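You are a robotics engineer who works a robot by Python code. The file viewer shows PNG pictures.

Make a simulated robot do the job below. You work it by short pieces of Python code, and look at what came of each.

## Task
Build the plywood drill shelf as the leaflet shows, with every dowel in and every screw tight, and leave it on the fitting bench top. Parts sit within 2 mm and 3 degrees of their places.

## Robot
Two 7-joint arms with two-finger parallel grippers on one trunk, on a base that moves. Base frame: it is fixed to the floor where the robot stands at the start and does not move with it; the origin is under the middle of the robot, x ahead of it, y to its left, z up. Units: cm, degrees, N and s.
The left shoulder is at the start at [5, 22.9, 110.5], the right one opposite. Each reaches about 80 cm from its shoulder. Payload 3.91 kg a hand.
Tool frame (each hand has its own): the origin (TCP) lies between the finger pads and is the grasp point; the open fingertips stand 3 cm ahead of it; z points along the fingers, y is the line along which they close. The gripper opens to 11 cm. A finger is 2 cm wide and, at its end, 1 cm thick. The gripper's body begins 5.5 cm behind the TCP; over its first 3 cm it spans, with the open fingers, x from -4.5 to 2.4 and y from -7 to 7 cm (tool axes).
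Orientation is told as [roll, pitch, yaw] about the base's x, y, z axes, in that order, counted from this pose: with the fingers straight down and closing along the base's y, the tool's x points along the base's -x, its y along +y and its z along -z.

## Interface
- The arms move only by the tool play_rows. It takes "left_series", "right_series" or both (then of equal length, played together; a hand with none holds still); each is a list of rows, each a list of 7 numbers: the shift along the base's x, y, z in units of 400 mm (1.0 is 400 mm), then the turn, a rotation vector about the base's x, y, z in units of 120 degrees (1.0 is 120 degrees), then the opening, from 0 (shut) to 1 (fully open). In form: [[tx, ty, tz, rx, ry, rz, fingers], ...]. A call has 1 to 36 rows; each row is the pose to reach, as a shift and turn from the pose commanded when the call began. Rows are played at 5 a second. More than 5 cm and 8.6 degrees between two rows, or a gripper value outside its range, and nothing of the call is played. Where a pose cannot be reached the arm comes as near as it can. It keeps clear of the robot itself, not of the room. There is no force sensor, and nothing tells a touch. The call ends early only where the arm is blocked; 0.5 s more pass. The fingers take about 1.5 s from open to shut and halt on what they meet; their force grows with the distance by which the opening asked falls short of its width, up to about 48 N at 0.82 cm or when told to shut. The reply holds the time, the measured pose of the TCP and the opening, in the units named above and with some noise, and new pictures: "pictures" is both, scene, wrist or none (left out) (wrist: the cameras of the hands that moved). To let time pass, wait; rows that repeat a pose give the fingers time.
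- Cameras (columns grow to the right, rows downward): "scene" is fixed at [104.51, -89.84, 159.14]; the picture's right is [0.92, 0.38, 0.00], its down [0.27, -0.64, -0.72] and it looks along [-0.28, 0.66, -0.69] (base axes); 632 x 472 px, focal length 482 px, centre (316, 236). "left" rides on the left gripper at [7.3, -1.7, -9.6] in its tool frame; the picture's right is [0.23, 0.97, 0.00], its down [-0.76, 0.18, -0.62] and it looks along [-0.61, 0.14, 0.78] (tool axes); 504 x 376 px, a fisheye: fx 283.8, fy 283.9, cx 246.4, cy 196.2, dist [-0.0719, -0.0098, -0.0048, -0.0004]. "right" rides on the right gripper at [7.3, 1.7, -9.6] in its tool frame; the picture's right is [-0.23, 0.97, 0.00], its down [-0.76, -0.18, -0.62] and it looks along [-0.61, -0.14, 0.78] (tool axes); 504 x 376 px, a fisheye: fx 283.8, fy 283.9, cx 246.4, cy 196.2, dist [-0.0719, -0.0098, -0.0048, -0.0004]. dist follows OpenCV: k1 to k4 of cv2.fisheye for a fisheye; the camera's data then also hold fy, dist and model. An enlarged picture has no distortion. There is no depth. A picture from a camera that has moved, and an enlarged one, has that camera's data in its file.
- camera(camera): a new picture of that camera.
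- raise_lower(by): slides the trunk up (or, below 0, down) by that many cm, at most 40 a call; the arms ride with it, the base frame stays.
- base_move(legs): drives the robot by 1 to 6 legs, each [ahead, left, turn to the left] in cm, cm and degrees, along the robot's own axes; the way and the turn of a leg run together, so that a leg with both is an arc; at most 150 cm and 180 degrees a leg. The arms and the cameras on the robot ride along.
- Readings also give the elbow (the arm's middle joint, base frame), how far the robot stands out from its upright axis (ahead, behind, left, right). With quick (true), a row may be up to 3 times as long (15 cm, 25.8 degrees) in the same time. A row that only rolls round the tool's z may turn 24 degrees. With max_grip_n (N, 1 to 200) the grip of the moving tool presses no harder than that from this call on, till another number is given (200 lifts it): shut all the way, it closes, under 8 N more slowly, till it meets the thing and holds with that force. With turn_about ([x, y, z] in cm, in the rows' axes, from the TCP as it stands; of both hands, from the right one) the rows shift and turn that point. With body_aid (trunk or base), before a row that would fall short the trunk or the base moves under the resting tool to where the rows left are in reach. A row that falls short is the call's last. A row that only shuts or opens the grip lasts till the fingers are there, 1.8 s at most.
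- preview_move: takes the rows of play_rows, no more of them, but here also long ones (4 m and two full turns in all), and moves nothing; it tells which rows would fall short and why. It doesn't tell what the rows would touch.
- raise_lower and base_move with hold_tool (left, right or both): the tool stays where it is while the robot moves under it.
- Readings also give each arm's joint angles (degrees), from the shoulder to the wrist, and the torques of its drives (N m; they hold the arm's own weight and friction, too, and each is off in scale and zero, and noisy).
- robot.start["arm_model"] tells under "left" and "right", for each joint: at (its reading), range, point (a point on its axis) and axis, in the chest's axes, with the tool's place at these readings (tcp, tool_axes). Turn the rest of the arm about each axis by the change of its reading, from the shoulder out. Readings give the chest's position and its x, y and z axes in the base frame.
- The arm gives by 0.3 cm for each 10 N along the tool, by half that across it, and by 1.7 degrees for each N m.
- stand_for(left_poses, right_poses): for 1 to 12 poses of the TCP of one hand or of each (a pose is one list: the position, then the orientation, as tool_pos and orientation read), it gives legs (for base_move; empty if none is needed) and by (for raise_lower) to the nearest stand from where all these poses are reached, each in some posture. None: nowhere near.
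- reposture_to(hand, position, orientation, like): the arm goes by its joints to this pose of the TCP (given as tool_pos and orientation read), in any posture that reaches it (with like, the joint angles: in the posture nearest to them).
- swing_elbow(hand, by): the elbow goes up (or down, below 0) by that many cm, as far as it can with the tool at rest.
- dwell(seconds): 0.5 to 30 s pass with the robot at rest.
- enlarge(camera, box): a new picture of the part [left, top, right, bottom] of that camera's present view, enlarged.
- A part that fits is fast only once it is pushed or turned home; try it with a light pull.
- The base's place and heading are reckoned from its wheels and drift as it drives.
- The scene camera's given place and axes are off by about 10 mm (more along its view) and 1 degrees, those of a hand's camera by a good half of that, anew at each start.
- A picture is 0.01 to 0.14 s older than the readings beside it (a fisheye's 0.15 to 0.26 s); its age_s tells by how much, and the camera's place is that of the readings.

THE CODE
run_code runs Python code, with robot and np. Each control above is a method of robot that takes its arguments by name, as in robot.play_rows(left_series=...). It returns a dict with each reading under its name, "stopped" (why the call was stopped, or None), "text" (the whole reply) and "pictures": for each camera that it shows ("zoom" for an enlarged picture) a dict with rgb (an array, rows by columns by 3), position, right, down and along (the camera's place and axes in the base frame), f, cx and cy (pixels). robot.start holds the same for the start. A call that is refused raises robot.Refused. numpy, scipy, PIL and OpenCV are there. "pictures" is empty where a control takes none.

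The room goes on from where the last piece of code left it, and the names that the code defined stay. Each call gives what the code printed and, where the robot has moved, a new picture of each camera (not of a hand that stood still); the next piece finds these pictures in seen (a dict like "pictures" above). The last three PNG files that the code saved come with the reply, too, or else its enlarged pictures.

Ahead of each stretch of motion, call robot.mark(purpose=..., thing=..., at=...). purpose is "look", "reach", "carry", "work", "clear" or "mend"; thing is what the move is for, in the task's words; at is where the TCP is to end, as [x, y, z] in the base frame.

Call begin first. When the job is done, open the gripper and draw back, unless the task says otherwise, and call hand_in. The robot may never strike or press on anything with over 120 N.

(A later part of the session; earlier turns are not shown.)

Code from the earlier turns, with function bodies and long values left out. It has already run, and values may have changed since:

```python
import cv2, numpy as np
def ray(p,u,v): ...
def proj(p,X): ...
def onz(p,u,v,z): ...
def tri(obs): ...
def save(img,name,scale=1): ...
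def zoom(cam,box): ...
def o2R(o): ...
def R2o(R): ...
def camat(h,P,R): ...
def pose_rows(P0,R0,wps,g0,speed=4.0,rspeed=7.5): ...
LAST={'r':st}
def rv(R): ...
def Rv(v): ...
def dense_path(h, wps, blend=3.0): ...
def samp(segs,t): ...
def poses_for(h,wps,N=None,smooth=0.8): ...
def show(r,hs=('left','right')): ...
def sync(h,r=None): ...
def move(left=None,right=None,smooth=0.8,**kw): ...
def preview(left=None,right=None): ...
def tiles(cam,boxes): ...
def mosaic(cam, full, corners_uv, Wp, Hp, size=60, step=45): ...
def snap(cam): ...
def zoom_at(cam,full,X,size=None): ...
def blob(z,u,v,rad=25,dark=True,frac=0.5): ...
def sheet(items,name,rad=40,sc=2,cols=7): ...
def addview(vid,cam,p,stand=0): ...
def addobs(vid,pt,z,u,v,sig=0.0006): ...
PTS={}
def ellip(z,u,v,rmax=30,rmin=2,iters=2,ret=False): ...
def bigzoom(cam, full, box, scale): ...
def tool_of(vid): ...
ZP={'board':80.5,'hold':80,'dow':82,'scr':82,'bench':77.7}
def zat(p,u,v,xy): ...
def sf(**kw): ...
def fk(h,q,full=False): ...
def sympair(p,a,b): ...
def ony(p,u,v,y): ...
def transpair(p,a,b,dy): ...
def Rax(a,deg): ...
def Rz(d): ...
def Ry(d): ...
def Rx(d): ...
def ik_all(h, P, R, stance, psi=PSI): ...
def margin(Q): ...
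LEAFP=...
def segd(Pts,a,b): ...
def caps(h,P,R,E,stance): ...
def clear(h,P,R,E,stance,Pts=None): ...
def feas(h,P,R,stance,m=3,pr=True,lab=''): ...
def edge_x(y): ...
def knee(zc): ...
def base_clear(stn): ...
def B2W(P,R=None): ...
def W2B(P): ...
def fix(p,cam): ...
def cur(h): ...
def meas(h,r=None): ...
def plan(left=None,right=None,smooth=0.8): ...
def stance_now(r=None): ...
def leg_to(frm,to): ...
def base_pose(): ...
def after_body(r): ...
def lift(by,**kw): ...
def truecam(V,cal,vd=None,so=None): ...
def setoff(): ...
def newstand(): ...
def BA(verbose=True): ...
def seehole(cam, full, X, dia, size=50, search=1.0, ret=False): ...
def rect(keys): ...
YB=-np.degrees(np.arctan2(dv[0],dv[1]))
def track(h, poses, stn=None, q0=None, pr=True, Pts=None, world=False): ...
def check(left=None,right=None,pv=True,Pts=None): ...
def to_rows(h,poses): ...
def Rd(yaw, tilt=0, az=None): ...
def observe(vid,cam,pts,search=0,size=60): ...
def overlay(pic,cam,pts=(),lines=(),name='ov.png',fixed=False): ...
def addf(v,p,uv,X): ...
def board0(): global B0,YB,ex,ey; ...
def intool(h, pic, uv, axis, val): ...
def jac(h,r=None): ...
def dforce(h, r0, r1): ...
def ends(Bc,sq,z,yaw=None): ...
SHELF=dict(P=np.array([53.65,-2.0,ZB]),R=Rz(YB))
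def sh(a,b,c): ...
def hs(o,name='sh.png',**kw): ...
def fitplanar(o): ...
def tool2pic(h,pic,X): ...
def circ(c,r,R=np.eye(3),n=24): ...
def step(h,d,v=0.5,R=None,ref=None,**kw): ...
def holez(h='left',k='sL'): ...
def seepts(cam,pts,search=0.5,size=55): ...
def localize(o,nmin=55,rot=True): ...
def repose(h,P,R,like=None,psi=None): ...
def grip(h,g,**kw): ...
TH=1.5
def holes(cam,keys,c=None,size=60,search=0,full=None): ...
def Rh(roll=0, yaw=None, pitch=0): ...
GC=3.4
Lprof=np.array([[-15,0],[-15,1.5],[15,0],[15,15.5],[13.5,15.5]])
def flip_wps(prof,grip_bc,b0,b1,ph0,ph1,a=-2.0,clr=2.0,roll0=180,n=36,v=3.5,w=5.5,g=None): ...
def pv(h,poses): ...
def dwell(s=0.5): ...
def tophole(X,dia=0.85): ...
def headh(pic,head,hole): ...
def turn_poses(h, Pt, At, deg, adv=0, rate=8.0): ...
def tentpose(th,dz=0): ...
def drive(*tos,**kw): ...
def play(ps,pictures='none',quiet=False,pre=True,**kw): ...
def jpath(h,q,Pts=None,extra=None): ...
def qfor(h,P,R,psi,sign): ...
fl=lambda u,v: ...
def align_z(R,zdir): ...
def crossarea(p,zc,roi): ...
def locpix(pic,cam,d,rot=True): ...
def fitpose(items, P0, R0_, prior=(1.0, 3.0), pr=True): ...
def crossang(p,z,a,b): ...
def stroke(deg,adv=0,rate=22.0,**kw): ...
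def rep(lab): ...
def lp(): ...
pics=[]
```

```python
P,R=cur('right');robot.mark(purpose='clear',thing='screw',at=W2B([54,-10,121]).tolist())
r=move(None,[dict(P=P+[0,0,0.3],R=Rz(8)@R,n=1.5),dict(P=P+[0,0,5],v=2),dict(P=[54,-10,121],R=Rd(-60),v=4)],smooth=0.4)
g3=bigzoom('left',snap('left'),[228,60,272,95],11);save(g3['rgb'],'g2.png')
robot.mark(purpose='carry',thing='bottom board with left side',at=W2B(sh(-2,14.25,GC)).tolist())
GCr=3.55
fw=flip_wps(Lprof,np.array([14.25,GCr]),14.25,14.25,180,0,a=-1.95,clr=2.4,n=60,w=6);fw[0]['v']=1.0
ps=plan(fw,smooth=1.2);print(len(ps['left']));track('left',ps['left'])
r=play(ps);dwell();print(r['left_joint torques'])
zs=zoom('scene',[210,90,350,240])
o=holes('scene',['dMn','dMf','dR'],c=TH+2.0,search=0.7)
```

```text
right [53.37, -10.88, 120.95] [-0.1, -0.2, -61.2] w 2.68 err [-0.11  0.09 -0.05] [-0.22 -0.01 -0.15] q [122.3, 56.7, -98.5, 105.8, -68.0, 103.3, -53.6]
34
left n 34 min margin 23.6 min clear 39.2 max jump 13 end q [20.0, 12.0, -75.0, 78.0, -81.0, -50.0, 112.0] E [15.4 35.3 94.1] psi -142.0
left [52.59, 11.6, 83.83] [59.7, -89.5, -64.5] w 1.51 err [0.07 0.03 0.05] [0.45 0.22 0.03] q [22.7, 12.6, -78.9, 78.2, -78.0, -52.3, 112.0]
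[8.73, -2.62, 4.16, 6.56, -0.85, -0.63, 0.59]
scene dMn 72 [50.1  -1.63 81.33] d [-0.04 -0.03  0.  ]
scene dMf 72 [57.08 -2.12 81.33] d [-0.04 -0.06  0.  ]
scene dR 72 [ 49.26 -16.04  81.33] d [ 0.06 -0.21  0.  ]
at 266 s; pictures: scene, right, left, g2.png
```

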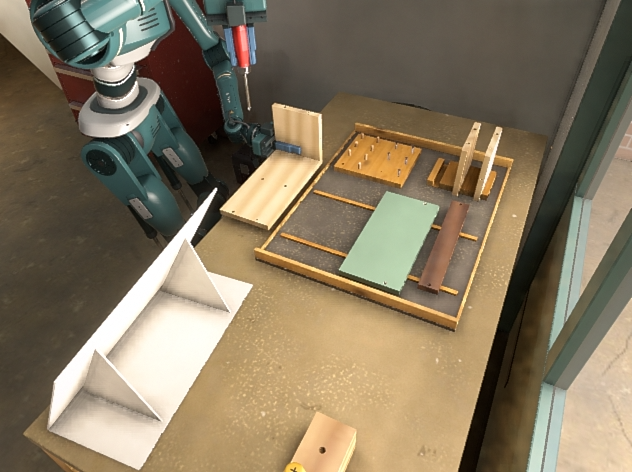

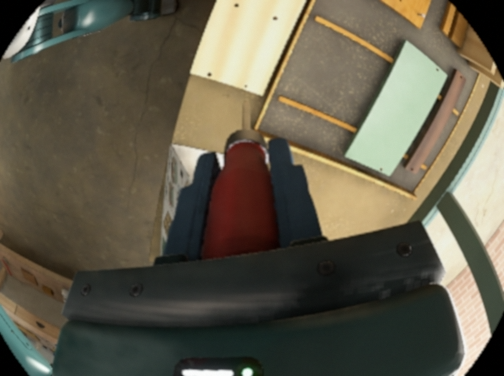

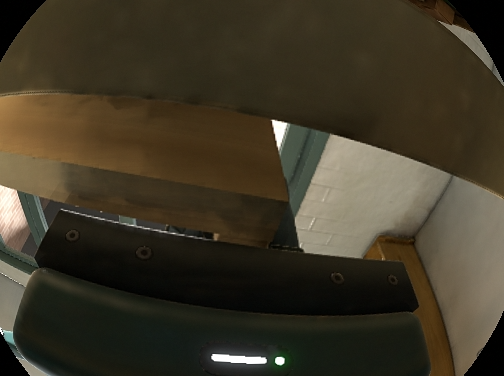

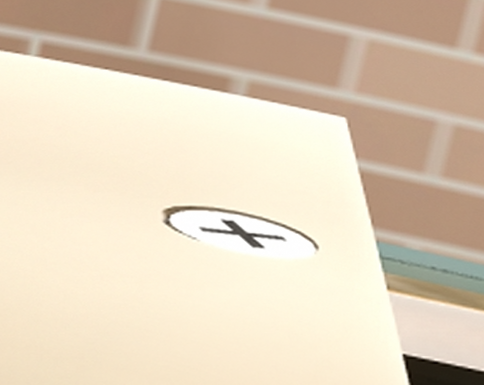

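```python
r=step('left',[0,0,-2.5],v=0.8);print(r['left_joint torques'])
robot.mark(purpose='clear',thing='left side panel',at=W2B(sh(-5.5,14.6,22)).tolist())
wl=[dict(g=4/11,n=2.5),dict(P=sh(-3.2,14.25,GC+0.4),v=1.2),dict(P=sh(-4,14.25,5.5),R=Rh(180,pitch=8),v=2),dict(P=sh(-5.8,14.25,10),R=Rh(180,pitch=30),v=3),dict(P=sh(-6,14.25,16),R=Rh(180,pitch=58),v=3),dict(P=sh(-4,14.6,23.5),R=Rh(180,pitch=88))]
check(wl,pv=False);r=move(wl,smooth=0.5);dwell()
o=holes('scene',['dMn','dMf','dR','sR'],search=0.3);SHELF['P'],SHELF['R']=fitplanar(o);YS=rv(SHELF['R'])[2]
for stn in [(17.6,24,-81,113),(17.6,24,-81,116),(17.6,26,-78,113)]:
    print(stn)
    for lab,P,R in [('D1',PTS['D1']+[0,0,1.8],Rd(YB-90)),('dMn',sh(-3.5,0,5.3),Rd(YS-90)),('dR',sh(-3.5,-14.25,5.3),Rd(YS-90)),('P2',PTS['P2d']+[0,-3.5,-4.9],Rd(YB-90)),('P2hover',PTS['P2d']+[0,-3.5,7],Rd(YB-90)),('P2place',sh(0,0,14),Rd(YS)),('P2up',sh(0,0,23),Rd(YS)),('P3',PTS['P3d']+[0,0,0],Rd(YB-90,12)),('P3place',sh(-3.5,-14.25,14),Rd(YS))]:
        Q,E,ps=ik_all('left',P,R,stn,np.array([-110.,-90,-70]));ok=(margin(Q)>0)&(Q[:,5]<0)&(Q[:,0]>20) if len(Q) else [];print('  ',lab,[(int(p),q.round().astype(int).tolist()) for p,q in zip(ps[ok],Q[ok])])
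```

```text
left cmd [52.62 12.51 81.28] meas [52.7  12.46 81.68] err [ 0.07 -0.06  0.4 ] rot [-0.29  0.06  0.13] w 1.47 F 
[5.59, -1.51, 1.4, 2.75, -0.13, 0.24, 0.5]
left n 18 min margin 2.6 min clear 39.1 max jump 14 end q [62.0, 3.0, -61.0, 89.0, 57.0, -112.0, 52.0] E [ 32.9  35.3 109.4] psi -128.0
left [50.45, 12.15, 101.32] [0.1, -1.8, -5.0] w 4.06 err [-0.05  0.06 -0.01] [ 0.12  0.19 -0.16] q [59.1, 0.9, -57.2, 88.7, 52.6, -115.3, 49.2]
scene dMn 72 [50.01 -1.52 79.33] d [-0.13  0.09  0.  ]
scene dMf 72 [57.   -2.01 79.33] d [-0.12  0.06  0.  ]
scene dR 72 [ 48.99 -15.74  79.33] d [-0.2   0.09  0.  ]
scene sR 72 [ 55.99 -16.23  79.33] d [-0.2   0.06  0.  ]
fit [53.5  -1.77] -4.07 res 0.008
(17.6, 24, -81, 113)
   D1 [(-110, [122, 147, -120, 131, 63, -99, -23]), (-90, [102, 138, -117, 131, 71, -82, -16]), (-70, [79, 131, -109, 131, 77, -64, -11])]
   dMn [(-90, [51, 75, -73, 133, 69, -82, 45]), (-70, [109, 69, -138, 133, 74, -64, 52])]
   dR [(-110, [50, 49, -57, 104, 66, -96, 33]), (-90, [73, 54, -89, 104, 77, -81, 38]), (-70, [98, 50, -121, 104, 89, -65, 40])]
   P2 [(-110, [152, 104, -134, 39, 69, -91, -72]), (-90, [127, 99, -129, 39, 88, -84, -71]), (-70, [82, 96, -103, 39, 107, -78, -72])]
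   P2hover [(-110, [99, 96, -78, 39, 73, -102, -72]), (-90, [53, 99, -52, 39, 92, -95, -71]), (-70, [28, 103, -46, 39, 111, -89, -72])]
   P2place [(-90, [74, 83, -78, 134, 86, -88, 128])]
   P2up [(-110, [47, 74, -26, 132, 96, -113, 131]), (-90, [131, 81, -118, 132, 103, -95, 127])]
   P3 [(-110, [142, 98, -122, 29, 68, -82, -80]), (-90, [104, 96, -104, 29, 87, -77, -79]), (-70, [55, 96, -75, 29, 107, -72, -80])]
   P3place [(-110, [61, 51, -57, 108, 76, -104, 127]), (-90, [87, 55, -90, 108, 87, -88, 129]), (-70, [112, 51, -123, 108, 99, -72, 128])]
(17.6, 24, -81, 116)
   D1 [(-90, [106, 138, -124, 129, 66, -80, -17]), (-70, [84, 129, -117, 129, 72, -63, -10])]
   dMn [(-90, [45, 73, -72, 130, 64, -79, 45]), (-70, [99, 69, -132, 130, 69, -62, 53])]
   dR [(-110, [46, 48, -58, 102, 62, -93, 32]), (-90, [69, 52, -88, 102, 74, -78, 38]), (-70, [93, 49, -120, 102, 86, -63, 41])]
   P2 [(-110, [160, 105, -143, 36, 68, -88, -74]), (-90, [144, 100, -147, 36, 87, -82, -72]), (-70, [117, 95, -139, 36, 106, -76, -73])]
   P2hover [(-110, [120, 98, -100, 40, 72, -100, -71]), (-90, [72, 98, -71, 40, 91, -93, -70]), (-70, [37, 102, -55, 40, 110, -86, -72])]
   P2place [(-90, [56, 82, -66, 133, 80, -86, 128])]
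   P2up [(-110, [35, 72, -20, 134, 90, -111, 129]), (-90, [117, 82, -109, 134, 97, -93, 128])]
   P3 [(-110, [154, 100, -135, 27, 68, -79, -81]), (-90, [130, 97, -131, 27, 87, -74, -80]), (-70, [85, 94, -105, 27, 106, -69, -80])]
   P3place [(-110, [57, 50, -57, 107, 72, -102, 126]), (-90, [82, 55, -89, 107, 84, -86, 129]), (-70, [107, 51, -122, 107, 95, -69, 129])]
(17.6, 26, -78, 113)
   D1 [(-110, [127, 138, -127, 130, 63, -99, -17]), (-90, [105, 128, -120, 130, 71, -82, -10]), (-70, [76, 121, -105, 130, 78, -64, -5])]
   dMn [(-110, [29, 59, -43, 127, 63, -98, 37]), (-90, [64, 67, -84, 127, 71, -81, 44]), (-70, [104, 62, -130, 127, 78, -64, 49])]
   dR [(-110, [56, 43, -63, 96, 66, -95, 31]), (-90, [76, 46, -90, 96, 79, -81, 35]), (-70, [96, 42, -118, 96, 92, -66, 36])]
   P2 [(-70, [126, 89, -147, 37, 107, -78, -70])]
   P2hover [(-110, [48, 89, -27, 37, 73, -102, -69])]
   P2place [(-110, [37, 65, -34, 128, 78, -106, 125]), (-90, [83, 74, -87, 128, 86, -88, 127]), (-70, [132, 66, -143, 128, 95, -70, 127])]
   P2up [(-110, [61, 67, -42, 126, 94, -113, 129]), (-90, [111, 73, -99, 126, 102, -95, 127]), (-70, [152, 63, -147, 126, 110, -78, 122])]
   P3 []
   P3place [(-110, [66, 44, -62, 100, 75, -103, 124]), (-90, [87, 48, -90, 100, 88, -88, 126]), (-70, [108, 44, -118, 100, 101, -73, 125])]
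at 272 s; pictures: scene, left, 983_zoom.png, 984_zoom.png, 985_zoom.png
```

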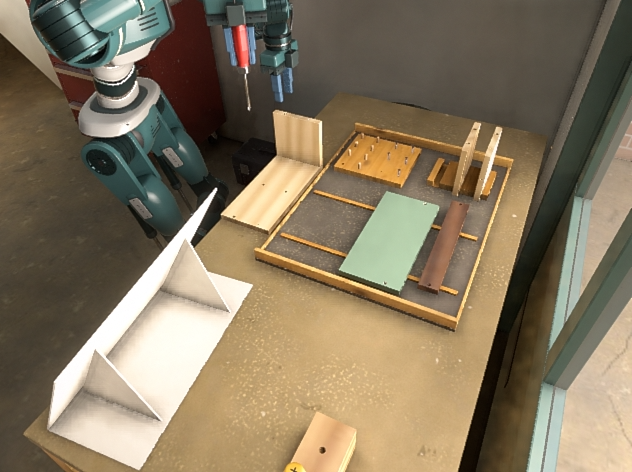

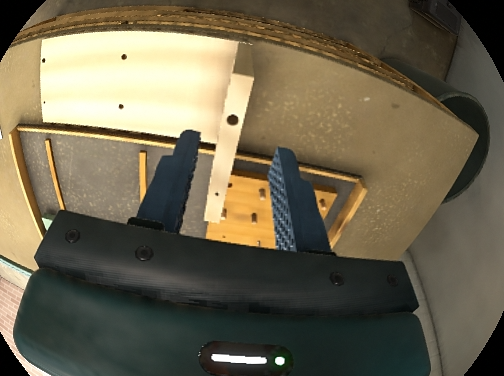

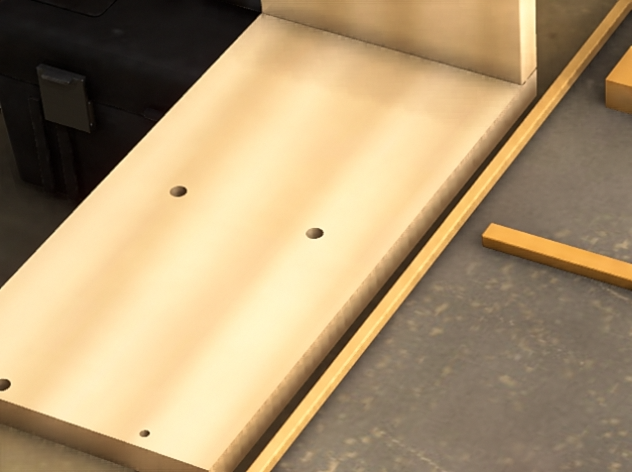

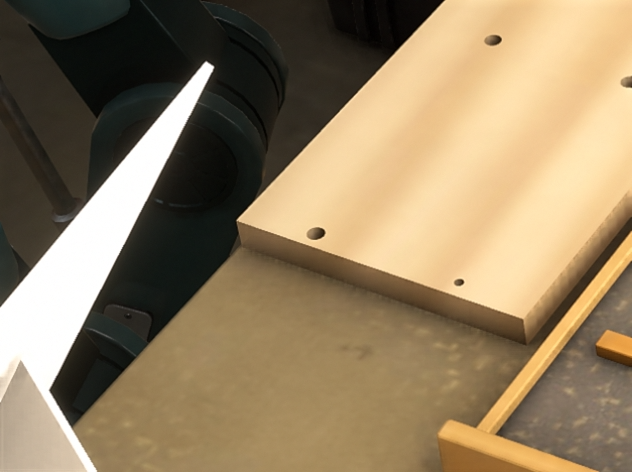

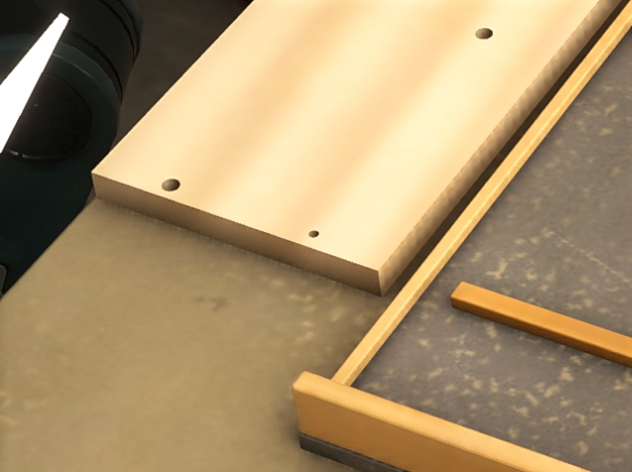

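```python
robot.mark(purpose='reach',thing='dowel',at=W2B(PTS['D4']+[0,0,1.8]).tolist())
r=drive((17.4,23,-66));r=lift(-7);dwell()
print(meas('left')[0],meas('right')[0],r['left_elbow'])
```

```text
legs [[1.5, 22.7, -81.8]]
None base [17.33, 22.35, -69.0] chest [17.54, 22.6, 122.96] t 276.3 out [48.4, 29.5, 29.5, 54.3]
left [29.94, -19.59, 101.24] [0.0, -1.9, -88.9] w 4.06 err [0. 0. 0.] [0. 0. 0.] q [59.1, 1.0, -57.1, 88.8, 52.4, -115.3, 49.1]
right [7.38, -25.2, 120.88] [-0.1, -0.3, -145.1] w 2.68 err [0. 0. 0.] [0. 0. 0.] q [122.1, 56.9, -98.6, 106.0, -68.2, 103.0, -53.6]
now [ 17.4  22.9 -65.8 123. ]
None base [17.34, 22.36, -69.0] chest [17.6, 22.62, 116.02] t 277.7 out [48.3, 29.5, 29.5, 54.3]
left [29.9, -19.62, 94.43] [0.0, -2.1, -88.9] w 4.06 err [0. 0. 0.] [0. 0. 0.] q [59.2, 0.9, -57.1, 88.8, 52.5, -115.3, 49.2]
right [7.37, -24.99, 114.03] [0.0, -0.3, -145.1] w 2.68 err [0. 0. 0.] [0. 0. 0.] q [122.1, 56.8, -98.5, 105.9, -68.1, 103.1, -53.6]
[ 32.11 -18.44  94.41] [  9.89 -25.4  113.96] [49.45, 0.2, 100.93]
at 278 s; pictures: scene, right, left
```

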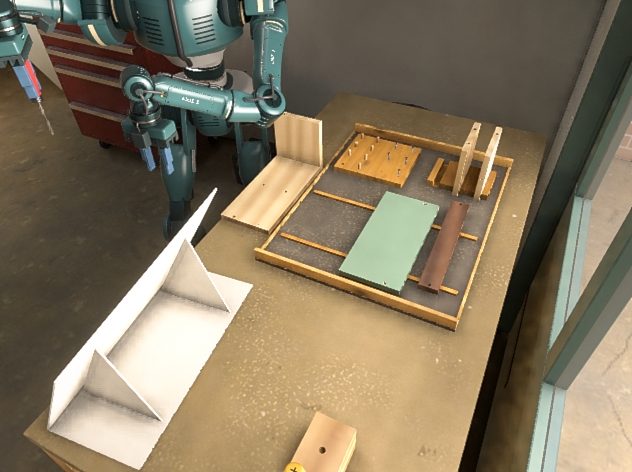

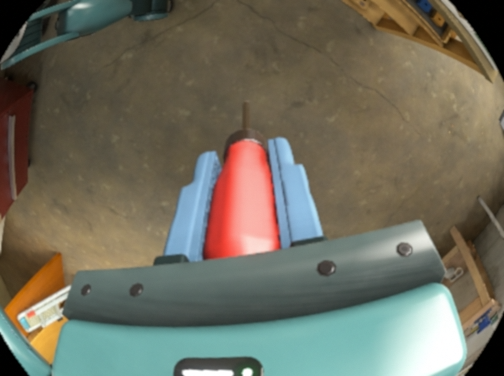

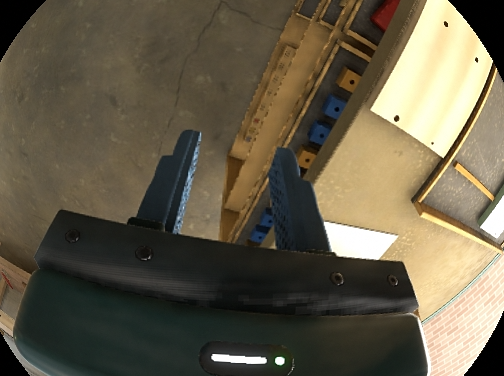

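```python
o=holes('left',['dR','sR'],search=1.0,size=50);localize(o,rot=False)
o=holes('left',['dR','sR','dMn','dMf'],search=0.2,size=50);hs(o);localize(o);print(np.round(stance_now(),1))
def panel_pts(b,c0=1.5,c1=15.5): return np.array([sh(a,b,c) for a in np.linspace(-7,7,8) for c in np.linspace(c0,c1,8)])
def rack_pts(x,y): return np.array([[x+0.064*d,y+d,z] for d in np.linspace(-7,7,8) for z in (80,86,92.9)])
OBST=np.vstack([LEAFP,panel_pts(14.25),rack_pts(99.26,19.7),rack_pts(104.75,19.4)])
RDW=Rd(YS-90);Ph=PTS['D4']+[0,0,13]
for psi in (-100,-90,-80):
    q=qfor('left',Ph,RDW,psi,-1);print(q.round());jpath('left',q,OBST)
```

```text
left dR 72 [ 48.82 -15.88  79.32] d [-0.18 -0.15  0.  ]
left sR 72 [ 55.81 -16.38  79.32] d [-0.17 -0.16  0.  ]
stand [0.78 0.51 3.19] dth 0.0 res 0.003
left dR 72 [ 49.   -15.73  79.32] d [ 0. -0.  0.]
left sR 72 [ 55.97 -16.23  79.32] d [-0.01  0.    0.  ]
left dMn 72 [49.97 -1.53 79.32] d [-0.04 -0.02  0.  ]
left dMf 72 [56.93 -2.03 79.32] d [-0.06 -0.02  0.  ]
stand [0.86 0.61 3.03] dth -0.15 res 0.02
[ 17.8  23.2 -66.  116. ]
[ 139.  104. -136.  118.   82.  -97.  -10.]
[([32, -18, 95], 5.9), ([40, -19, 95], 8.2), ([48, -18, 97], 10.9), ([55, -16, 99], 14.0), ([63, -13, 101], 16.7), ([69, -8, 103], 19.1), ([73, -2, 104], 18.4), ([76, 3, 103], 16.5), ([77, 8, 101], 14.2), ([75, 12, 98], 11.7), ([72, 13, 95], 8.7)]
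[ 101.   99. -104.  118.   87.  -88.   -9.]
[([32, -18, 95], 5.9), ([39, -18, 94], 6.6), ([45, -17, 94], 7.4), ([52, -16, 95], 9.2), ([58, -13, 95], 12.2), ([63, -9, 96], 15.5), ([67, -5, 97], 13.6), ([70, 0, 97], 12.7), ([72, 5, 97], 11.2), ([73, 9, 96], 9.5), ([72, 13, 95], 8.7)]
[ 51. 101. -60. 118.  92. -80.  -9.]
[([32, -18, 95], 5.9), ([38, -18, 93], 4.3), ([44, -16, 91], 2.6), ([50, -14, 90], 2.8), ([55, -11, 89], 6.0), ([59, -7, 89], 8.5), ([63, -3, 90], 7.6), ([66, 1, 90], 6.3), ([69, 5, 92], 7.5), ([71, 9, 93], 7.1), ([72, 13, 95], 8.7)]
at 278 s; pictures: sh.png
```

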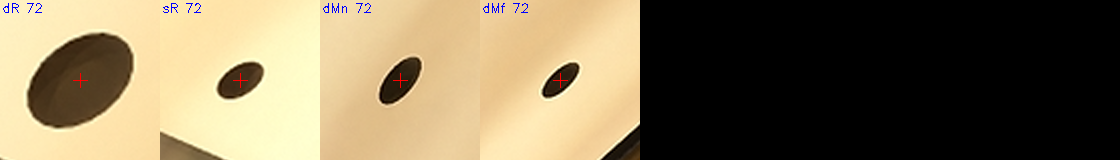

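```python
def qmain(h,P,R,psi,sign,stn=None):
    Q,E,ps=ik_all(h,P,R,stn or stance_now(),np.array([float(psi)]));c=[(a,e) for a,e in zip(Q,E) if margin(a)>0 and a[5]*sign>0 and a[1]<=90]
    return c[0] if c else (None,None)
Ph=PTS['D4']+[0,0,7]
for psi in (-115,-105,-95):
    q,E=qmain('left',Ph,RDW,psi,-1)
    if q is not None: print(psi,q.round(),E);jpath('left',q,OBST)
print(robot.preview_move(left_series=to_rows('left',plan([dict(P=[55,-8,98],R=RDW),dict(P=[71,6,94]),dict(P=Ph)])['left']))['text'])
```

```text
-115 [ -19.   60.   24.  116.   65. -104.  -16.] [ 64.49  41.81 101.57]
[([32, -18, 95], 5.9), ([36, -17, 92], 1.7), ([41, -15, 89], -3.0), ([45, -12, 87], -4.2), ([50, -9, 85], -4.1), ([55, -5, 83], -3.0), ([59, 0, 82], -1.2), ([63, 4, 83], -0.8), ([67, 8, 84], 2.6), ([70, 11, 86], 2.4), ([72, 13, 89], 4.5)]
-105 [-27.  68.  26. 116.  71. -96. -13.] [ 65.95  42.77 105.53]
[([32, -18, 95], 5.9), ([36, -17, 91], 1.2), ([41, -14, 88], -4.2), ([46, -11, 85], -3.9), ([51, -7, 83], -3.6), ([56, -3, 81], -3.1), ([60, 2, 81], -0.2), ([64, 6, 82], 0.1), ([68, 10, 83], 2.1), ([71, 12, 86], 2.7), ([72, 13, 89], 4.5)]
-95 [-40.  75.  32. 116.  76. -88. -10.] [ 67.14  43.05 109.68]
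[([32, -18, 95], 5.9), ([37, -16, 90], 0.4), ([42, -14, 87], -5.6), ([47, -10, 83], -4.3), ([52, -5, 81], -4.4), ([57, 0, 79], -2.8), ([62, 5, 79], -2.3), ([66, 10, 81], 2.1), ([69, 13, 83], 2.4), ([72, 14, 86], 3.6), ([72, 13, 89], 4.5)]
every row is in reach
at 278 s; pictures: scene
```

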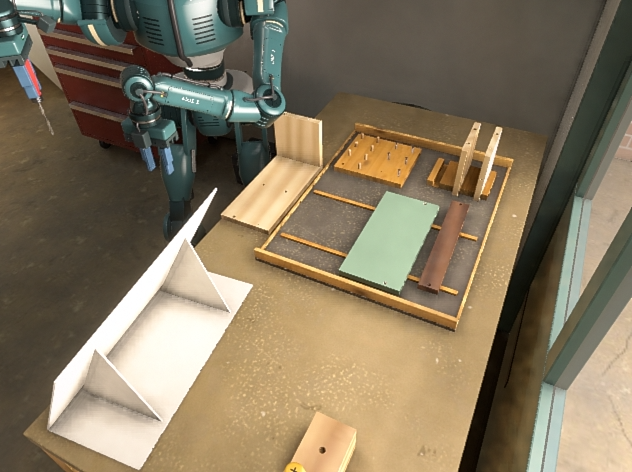

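```python
def armclear(h,Pts=None):
    r=LAST['r'];c=clear(h,*meas(h),B2W(r[h+'_elbow']),stance_now(),OBST if Pts is None else Pts);print('elbow',B2W(r[h+'_elbow']).round(1),'clear',round(c,1));return c
wl=[dict(P=[40,-16,100],R=RDW,g=2.8/11),dict(P=[60,-7,100.5]),dict(P=PTS['D4']+[0,-1,15]),dict(P=PTS['D4']+[0,0,5.5],v=3)]
check(wl,pv=False,Pts=OBST);r=move(wl);dwell();armclear('left')
def seedowel(X,name=None):
    full=snap('left');z=zoom_at('left',fix(full,'left'),X,50);zf=fix(z,'left');u,v=proj(zf,X)
    if name: overlay(z,'left',[X],name=name)
    return z,u,v
z,u,v=seedowel(PTS['D4'],'g.png');print(u,v)
```

```text
left n 18 min margin 2.4 min clear 3.8 max jump 19 end q [25.0, 98.0, -49.0, 115.0, 86.0, -65.0, -7.0] E [ 69.   40.5 119.1] psi -70.0
left [71.42, 10.07, 87.22] [-0.3, 0.1, -97.4] w 2.78 err [-0.11  0.03 -0.23] [ 0.14  0.28 -0.3 ] q [57.5, 96.0, -79.0, 115.1, 83.9, -69.4, -7.7]
elbow [ 68.5  41.5 117. ] clear 3.6
255.64902858748147 259.5356117349965
at 283 s; pictures: scene, left, g.png
```

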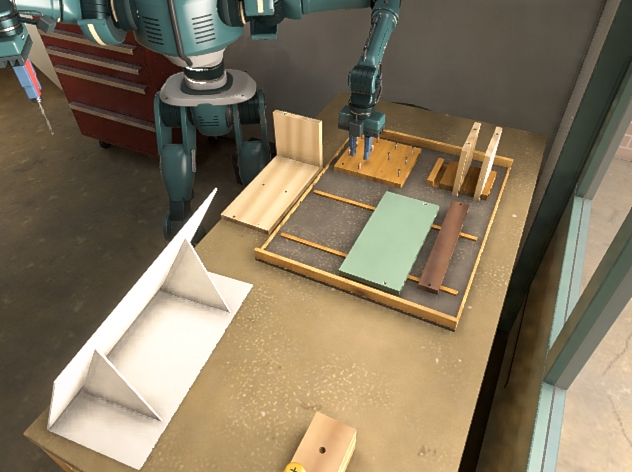

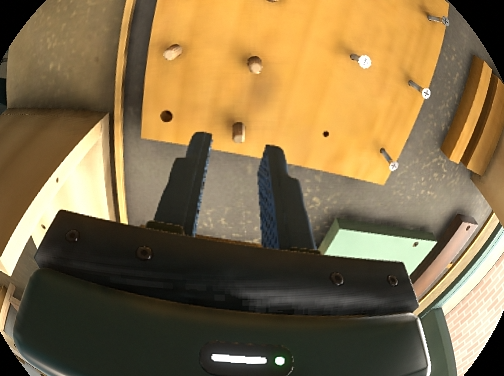

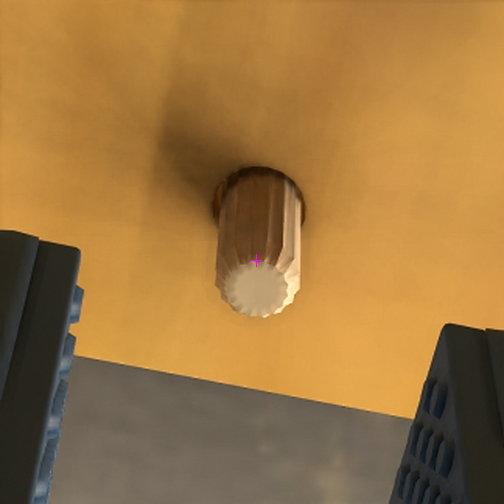

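```python
import inspect
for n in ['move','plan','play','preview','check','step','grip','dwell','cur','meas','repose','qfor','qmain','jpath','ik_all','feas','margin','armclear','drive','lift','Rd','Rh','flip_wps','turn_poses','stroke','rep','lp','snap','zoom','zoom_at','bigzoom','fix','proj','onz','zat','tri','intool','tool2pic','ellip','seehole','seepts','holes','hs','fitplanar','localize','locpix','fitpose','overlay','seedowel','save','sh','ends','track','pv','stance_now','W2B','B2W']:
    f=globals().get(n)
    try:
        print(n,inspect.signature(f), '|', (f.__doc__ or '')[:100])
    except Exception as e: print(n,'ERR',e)
print({k:np.round(v,2).tolist() for k,v in PTS.items()})
print(ZP, SHELF, YS, YB)
print(cur('left')); print(meas('left'))
```

```text
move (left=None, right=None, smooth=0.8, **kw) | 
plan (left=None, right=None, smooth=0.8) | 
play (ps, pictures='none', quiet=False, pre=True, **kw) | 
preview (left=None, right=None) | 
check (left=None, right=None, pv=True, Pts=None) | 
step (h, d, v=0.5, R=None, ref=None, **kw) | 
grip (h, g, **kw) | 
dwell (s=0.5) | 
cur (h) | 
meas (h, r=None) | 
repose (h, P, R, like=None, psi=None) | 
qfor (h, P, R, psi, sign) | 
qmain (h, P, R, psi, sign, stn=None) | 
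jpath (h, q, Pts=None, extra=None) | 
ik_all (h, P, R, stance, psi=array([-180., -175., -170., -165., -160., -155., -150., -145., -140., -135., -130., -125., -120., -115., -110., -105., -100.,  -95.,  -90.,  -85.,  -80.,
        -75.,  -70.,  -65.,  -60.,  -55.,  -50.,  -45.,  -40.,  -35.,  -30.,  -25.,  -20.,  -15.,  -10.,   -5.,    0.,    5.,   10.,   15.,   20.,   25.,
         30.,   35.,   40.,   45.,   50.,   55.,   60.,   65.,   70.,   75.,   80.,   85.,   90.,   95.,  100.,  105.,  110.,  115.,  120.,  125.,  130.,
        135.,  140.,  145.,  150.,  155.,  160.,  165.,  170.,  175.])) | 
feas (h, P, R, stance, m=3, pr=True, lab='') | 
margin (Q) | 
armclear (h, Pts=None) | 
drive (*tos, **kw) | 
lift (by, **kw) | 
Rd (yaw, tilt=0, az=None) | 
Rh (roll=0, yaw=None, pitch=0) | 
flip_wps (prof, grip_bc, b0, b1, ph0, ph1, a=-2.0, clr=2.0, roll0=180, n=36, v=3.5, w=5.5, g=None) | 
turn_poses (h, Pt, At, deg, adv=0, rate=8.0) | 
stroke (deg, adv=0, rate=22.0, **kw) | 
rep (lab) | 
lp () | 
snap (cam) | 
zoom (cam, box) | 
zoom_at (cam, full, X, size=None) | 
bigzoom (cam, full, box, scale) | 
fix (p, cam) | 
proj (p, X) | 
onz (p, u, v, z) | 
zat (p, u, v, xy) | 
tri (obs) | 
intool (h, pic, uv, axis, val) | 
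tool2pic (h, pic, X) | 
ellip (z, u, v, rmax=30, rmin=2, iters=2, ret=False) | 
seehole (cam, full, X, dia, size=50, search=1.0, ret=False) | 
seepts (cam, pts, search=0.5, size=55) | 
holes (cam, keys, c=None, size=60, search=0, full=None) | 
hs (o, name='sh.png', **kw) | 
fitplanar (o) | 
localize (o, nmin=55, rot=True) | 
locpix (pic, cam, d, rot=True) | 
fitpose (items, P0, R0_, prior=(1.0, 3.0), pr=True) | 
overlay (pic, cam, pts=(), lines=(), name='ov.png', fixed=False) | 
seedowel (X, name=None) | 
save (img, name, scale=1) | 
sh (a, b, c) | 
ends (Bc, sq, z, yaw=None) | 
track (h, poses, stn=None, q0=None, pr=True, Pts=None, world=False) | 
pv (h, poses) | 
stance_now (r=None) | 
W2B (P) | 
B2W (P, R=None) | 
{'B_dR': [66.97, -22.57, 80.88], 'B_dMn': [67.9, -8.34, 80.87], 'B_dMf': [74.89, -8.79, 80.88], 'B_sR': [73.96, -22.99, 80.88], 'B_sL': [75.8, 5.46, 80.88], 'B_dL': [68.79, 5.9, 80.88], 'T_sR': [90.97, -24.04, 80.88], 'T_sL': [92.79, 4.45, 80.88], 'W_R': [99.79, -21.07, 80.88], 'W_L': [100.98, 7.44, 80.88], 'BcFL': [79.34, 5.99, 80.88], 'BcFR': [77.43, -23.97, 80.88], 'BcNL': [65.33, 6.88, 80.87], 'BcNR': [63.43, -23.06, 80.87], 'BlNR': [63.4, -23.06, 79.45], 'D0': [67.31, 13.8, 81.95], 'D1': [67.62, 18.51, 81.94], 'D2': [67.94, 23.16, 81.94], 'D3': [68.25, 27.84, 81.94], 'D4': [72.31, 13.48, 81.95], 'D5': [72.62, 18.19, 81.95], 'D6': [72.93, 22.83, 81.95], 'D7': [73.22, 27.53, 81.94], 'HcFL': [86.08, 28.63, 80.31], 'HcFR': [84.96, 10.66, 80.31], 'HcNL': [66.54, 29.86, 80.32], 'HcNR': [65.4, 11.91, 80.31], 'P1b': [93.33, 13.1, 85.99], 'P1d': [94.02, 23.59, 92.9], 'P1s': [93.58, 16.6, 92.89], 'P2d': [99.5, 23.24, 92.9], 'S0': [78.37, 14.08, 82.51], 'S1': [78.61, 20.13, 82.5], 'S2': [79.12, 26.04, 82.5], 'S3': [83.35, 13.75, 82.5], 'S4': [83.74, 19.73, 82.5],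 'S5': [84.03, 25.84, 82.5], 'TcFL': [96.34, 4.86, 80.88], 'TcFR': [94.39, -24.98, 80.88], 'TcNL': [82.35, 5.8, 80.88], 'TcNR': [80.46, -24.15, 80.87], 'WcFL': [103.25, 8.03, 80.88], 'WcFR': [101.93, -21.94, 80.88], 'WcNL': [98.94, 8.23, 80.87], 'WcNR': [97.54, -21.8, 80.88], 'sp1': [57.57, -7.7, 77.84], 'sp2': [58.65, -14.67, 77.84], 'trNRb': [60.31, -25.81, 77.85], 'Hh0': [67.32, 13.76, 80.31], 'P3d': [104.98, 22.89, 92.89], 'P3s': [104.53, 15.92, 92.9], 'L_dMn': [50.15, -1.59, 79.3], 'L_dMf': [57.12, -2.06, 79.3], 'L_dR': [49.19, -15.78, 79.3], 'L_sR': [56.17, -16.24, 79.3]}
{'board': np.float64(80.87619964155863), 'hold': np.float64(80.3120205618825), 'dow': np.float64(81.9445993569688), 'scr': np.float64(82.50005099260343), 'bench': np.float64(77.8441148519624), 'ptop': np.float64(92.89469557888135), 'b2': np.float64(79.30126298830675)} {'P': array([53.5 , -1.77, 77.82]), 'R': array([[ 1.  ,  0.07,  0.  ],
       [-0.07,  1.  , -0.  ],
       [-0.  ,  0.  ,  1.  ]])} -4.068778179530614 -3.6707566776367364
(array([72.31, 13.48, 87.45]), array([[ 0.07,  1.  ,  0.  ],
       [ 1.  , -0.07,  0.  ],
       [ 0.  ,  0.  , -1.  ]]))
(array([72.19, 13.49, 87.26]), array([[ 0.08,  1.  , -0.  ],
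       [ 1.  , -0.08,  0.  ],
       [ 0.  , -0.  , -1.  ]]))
at 283 s; pictures: none, as the robot has not moved
```

```python
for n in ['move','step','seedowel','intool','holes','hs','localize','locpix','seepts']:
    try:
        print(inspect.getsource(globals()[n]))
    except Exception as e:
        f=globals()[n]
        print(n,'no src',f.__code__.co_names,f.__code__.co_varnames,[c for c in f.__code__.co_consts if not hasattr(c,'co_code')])
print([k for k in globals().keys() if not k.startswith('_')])
L=snap('left'); save(L['rgb'],'L.png',2)
S=snap('scene'); save(S['rgb'],'S.png',2)
```

```text
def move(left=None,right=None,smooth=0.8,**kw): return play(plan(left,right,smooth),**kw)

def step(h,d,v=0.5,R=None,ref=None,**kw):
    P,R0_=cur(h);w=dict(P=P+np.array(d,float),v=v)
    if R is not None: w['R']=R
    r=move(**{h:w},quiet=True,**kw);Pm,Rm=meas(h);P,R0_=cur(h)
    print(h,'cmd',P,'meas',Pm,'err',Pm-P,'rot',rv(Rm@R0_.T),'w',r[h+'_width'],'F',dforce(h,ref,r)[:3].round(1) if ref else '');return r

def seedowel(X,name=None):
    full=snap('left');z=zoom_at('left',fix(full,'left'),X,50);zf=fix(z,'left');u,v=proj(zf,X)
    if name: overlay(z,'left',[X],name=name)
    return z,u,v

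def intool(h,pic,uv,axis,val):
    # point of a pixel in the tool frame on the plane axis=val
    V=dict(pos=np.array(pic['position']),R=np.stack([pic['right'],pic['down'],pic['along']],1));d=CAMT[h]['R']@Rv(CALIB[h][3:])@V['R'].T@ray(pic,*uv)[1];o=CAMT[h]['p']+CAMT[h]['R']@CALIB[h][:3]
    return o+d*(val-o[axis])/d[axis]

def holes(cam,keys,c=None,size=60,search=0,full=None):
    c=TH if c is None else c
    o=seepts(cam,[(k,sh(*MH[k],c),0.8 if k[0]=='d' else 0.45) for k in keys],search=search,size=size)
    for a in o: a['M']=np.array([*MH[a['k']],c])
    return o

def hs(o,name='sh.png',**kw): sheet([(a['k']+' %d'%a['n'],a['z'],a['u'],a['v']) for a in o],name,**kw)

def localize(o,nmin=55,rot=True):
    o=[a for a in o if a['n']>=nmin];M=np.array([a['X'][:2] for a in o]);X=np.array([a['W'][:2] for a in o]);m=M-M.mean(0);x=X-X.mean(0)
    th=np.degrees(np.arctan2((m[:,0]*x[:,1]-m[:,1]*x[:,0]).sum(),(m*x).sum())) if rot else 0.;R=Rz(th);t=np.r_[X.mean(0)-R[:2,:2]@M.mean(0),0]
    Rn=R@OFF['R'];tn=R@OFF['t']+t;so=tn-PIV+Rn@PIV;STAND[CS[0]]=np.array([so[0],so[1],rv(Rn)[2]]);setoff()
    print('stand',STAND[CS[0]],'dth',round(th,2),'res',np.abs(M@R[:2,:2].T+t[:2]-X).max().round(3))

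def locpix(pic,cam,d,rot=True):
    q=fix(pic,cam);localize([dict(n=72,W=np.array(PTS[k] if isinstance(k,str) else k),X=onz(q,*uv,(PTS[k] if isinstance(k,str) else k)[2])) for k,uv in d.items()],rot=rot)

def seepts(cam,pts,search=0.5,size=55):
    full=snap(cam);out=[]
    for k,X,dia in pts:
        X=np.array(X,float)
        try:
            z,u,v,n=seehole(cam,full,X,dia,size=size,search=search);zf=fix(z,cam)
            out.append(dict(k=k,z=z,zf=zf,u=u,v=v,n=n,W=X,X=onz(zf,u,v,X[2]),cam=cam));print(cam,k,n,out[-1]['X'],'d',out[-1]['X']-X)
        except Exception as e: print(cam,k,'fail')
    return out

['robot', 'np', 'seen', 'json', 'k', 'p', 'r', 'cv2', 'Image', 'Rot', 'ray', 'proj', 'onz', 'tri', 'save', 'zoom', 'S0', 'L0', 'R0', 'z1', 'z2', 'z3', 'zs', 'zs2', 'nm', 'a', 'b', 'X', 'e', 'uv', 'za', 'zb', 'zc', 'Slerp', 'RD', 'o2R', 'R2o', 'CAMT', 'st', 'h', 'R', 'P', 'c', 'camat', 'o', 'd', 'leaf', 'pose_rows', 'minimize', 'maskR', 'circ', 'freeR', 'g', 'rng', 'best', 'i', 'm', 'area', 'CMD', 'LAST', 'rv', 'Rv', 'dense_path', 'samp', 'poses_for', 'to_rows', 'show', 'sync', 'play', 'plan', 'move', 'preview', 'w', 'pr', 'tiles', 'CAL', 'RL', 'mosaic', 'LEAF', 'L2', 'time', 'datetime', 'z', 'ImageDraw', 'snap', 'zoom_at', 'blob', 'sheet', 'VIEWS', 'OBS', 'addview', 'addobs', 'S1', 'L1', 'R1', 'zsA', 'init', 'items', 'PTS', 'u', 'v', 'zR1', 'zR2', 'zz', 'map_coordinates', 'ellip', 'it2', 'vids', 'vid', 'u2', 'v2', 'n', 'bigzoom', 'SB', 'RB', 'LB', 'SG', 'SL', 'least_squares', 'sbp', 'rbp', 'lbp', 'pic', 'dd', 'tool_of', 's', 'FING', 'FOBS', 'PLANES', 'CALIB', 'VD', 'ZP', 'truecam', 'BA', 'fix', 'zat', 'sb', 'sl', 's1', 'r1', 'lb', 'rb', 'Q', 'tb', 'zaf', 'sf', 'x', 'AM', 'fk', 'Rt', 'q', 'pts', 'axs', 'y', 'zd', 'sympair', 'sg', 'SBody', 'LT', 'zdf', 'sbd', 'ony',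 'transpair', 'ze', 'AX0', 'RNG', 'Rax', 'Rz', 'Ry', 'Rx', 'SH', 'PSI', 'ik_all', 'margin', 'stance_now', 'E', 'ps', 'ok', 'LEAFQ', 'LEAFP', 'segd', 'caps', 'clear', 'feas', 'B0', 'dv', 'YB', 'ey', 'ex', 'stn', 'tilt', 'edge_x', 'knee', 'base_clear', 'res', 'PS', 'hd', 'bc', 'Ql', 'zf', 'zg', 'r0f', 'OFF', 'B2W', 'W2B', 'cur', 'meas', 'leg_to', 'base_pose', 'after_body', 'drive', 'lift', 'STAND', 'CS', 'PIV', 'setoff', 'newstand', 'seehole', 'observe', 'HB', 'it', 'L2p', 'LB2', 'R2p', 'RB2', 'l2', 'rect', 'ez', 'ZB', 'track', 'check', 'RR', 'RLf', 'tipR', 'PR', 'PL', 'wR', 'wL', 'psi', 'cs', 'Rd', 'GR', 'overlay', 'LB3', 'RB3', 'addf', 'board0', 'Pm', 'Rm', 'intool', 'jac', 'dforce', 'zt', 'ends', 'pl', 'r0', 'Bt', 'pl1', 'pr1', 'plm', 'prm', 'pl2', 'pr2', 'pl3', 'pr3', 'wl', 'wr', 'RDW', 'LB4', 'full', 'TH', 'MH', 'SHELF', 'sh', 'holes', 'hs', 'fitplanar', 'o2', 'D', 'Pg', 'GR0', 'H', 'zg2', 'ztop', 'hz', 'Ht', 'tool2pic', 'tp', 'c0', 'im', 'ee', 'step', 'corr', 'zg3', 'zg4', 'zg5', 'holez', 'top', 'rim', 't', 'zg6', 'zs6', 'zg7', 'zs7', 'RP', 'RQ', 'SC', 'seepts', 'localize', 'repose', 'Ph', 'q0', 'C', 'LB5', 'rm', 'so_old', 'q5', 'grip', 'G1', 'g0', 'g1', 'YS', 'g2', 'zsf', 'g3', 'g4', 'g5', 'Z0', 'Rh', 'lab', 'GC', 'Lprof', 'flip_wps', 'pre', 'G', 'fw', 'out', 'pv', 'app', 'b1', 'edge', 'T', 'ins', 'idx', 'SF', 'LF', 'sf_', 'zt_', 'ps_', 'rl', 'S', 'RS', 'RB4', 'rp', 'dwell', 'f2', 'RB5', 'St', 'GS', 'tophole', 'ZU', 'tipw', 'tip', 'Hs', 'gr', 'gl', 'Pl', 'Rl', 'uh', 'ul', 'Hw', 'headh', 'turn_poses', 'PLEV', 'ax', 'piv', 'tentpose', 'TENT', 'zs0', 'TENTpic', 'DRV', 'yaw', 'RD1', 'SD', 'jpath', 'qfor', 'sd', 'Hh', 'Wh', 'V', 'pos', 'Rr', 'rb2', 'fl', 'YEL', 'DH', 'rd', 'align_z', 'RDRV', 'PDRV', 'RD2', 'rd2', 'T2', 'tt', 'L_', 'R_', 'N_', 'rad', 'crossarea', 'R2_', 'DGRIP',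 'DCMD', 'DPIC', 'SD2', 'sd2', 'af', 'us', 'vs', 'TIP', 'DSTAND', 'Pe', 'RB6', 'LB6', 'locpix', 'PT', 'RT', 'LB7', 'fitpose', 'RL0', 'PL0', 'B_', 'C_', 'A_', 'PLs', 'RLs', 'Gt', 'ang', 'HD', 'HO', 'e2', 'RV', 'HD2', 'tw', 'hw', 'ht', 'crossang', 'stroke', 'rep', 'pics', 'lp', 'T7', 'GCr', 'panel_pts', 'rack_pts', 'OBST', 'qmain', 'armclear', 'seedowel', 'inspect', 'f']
at 283 s; pictures: L.png, S.png
```

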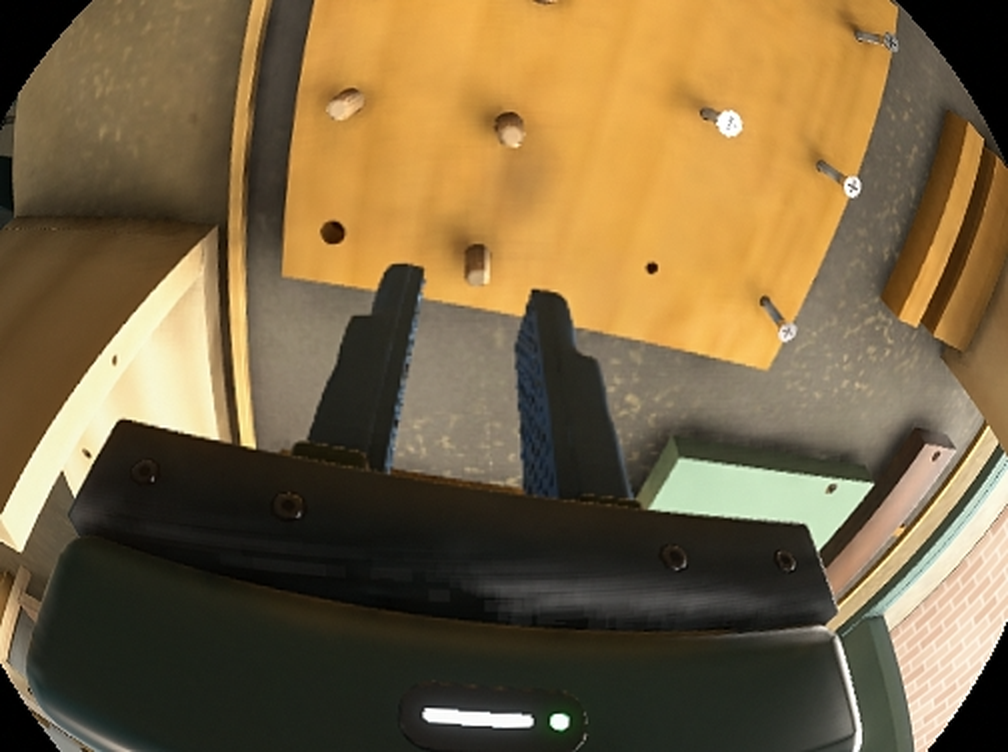

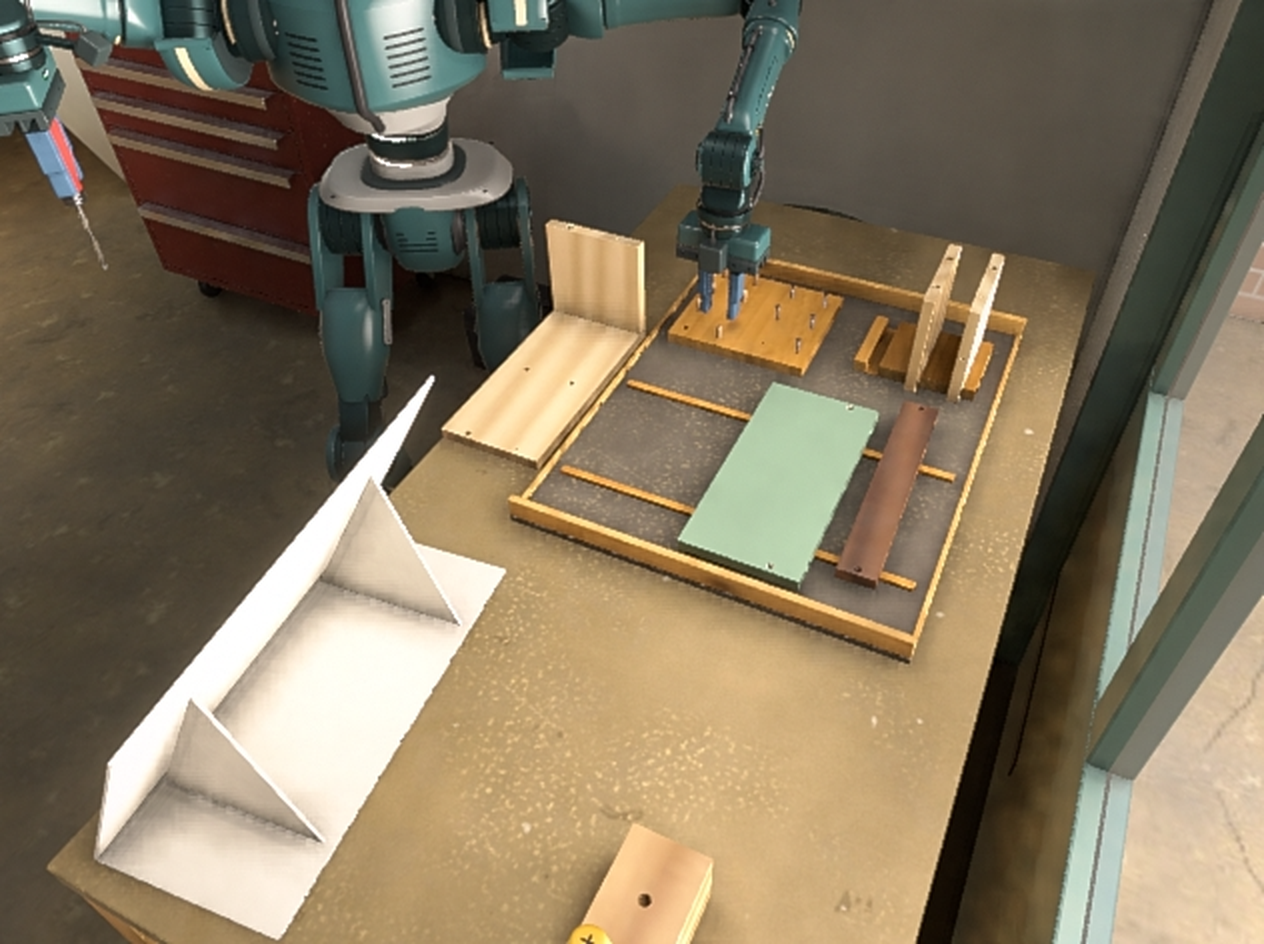

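```python
S0h=np.r_[PTS['S0'][:2],ZP['hold']]
o=seepts('left',[('Hh0',PTS['Hh0'],0.8),('S0h',S0h,0.4),('S1',PTS['S1'],0.75),('S4',PTS['S4'],0.75),('S3',PTS['S3'],0.75)],search=0.5)
hs(o)
z,u,v=seedowel(PTS['D4'],'d4.png')
Pm,Rm=meas('left');print(Pm,u,v,intool('left',z,(256,289),2,Pm[2]-ZP['dow']))
```

```text
left Hh0 72 [67.33 13.55 80.31] d [ 0.01 -0.21  0.  ]
left S0h 72 [78.4  13.83 80.31] d [ 0.04 -0.25  0.  ]
left S1 71 [78.67 19.94 82.5 ] d [ 0.06 -0.2   0.  ]
left S4 72 [83.81 19.51 82.5 ] d [ 0.08 -0.23  0.  ]
left S3 61 [83.42 13.5  82.5 ] d [ 0.07 -0.25  0.  ]
[72.19 13.49 87.26] 255.64902858748147 259.5356117349965 [-0.22  0.14  5.32]
at 283 s; pictures: sh.png, d4.png
```

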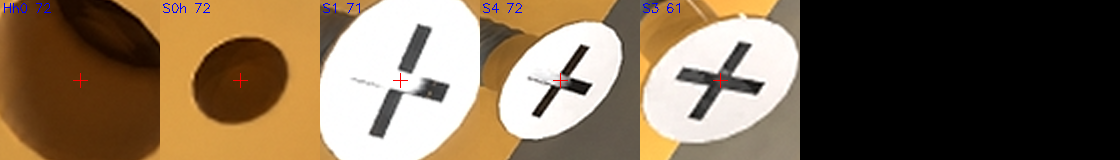

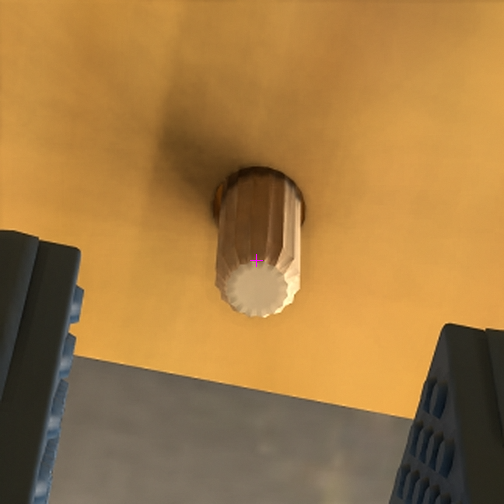

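```python
localize(o,nmin=60,rot=False)
print(OBST.shape, OBST.min(0),OBST.max(0))
D=PTS['D4'];print(cur('left'))
H=sh(3.5,0,1.5)
check(left=[dict(P=D+[0,0,1.8],v=2),dict(P=D+[0,0,5.5],v=2),dict(P=np.array([70,-2,88.5])),dict(P=H+[0,0,4.7+1.7])],Pts=OBST)
```

```text
stand [0.81 0.84 3.03] dth 0.0 res 0.04
(464, 3) [ 43.9 -75.7  77.8] [105.2  26.7 104.5]
(array([72.26, 13.71, 87.45]), array([[ 0.07,  1.  ,  0.  ],
       [ 1.  , -0.07,  0.  ],
       [ 0.  ,  0.  , -1.  ]]))
left n 12 min margin 9.4 min clear 2.7 max jump 50 end q [29.0, 47.0, -36.0, 115.0, 57.0, -106.0, 16.0] E [65.6 25.9 97.7] psi -122.0
every row is in reach
at 283 s; pictures: scene
```

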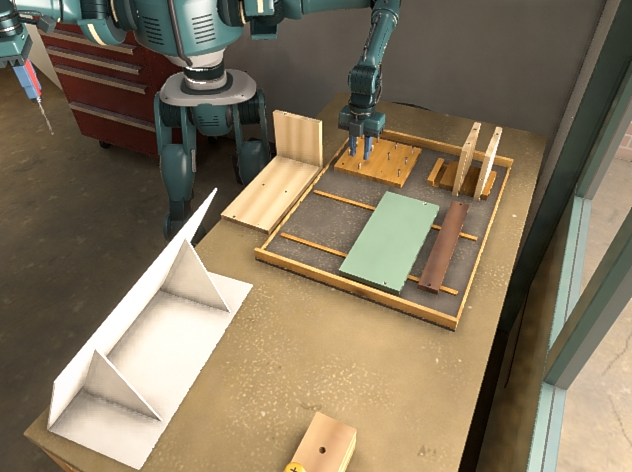

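```python
D=PTS['D4']+[0.08,0,0]
robot.mark(purpose='reach',thing='dowel',at=W2B(D+[0,0,1.9]).tolist())
move(left=dict(P=D+[0,0,1.9],v=2))
r=grip('left',0.0)
H=sh(3.5,0,1.5)
robot.mark(purpose='carry',thing='dowel',at=W2B(H+[0,0,4.7+1.7]).tolist())
move(left=[dict(P=D+[0,0,5.3],v=1.6),dict(P=np.array([70,2,88.0]))])
armclear('left');print(LAST['r']['left_joint angles'])
z=zoom('left',[200,110,300,210]);save(z['rgb'],'g.png')
```

```text
left [71.57, 9.8, 83.7] [-0.3, 0.1, -97.4] w 2.78 err [-0.08 -0.01 -0.15] [ 0.14  0.28 -0.3 ] q [54.3, 92.7, -81.5, 111.8, 81.1, -64.4, -7.1]
left [71.66, 9.8, 83.66] [-0.4, 0.1, -97.3] w 0.61 err [ 0.01 -0.01 -0.19] [ 0.15  0.38 -0.2 ] q [54.3, 92.6, -81.5, 111.8, 81.2, -64.4, -7.1]
left [68.72, -1.56, 87.81] [-0.4, 0.1, -97.3] w 0.61 err [ 0.06 -0.03 -0.19] [ 0.15  0.38 -0.2 ] q [64.6, 74.4, -77.1, 104.5, 80.8, -80.5, 1.8]
elbow [ 71.2  31.6 112.1] clear 6.4
[64.6, 74.4, -77.1, 104.5, 80.8, -80.5, 1.8]
at 286 s; pictures: scene, left, g.png
```

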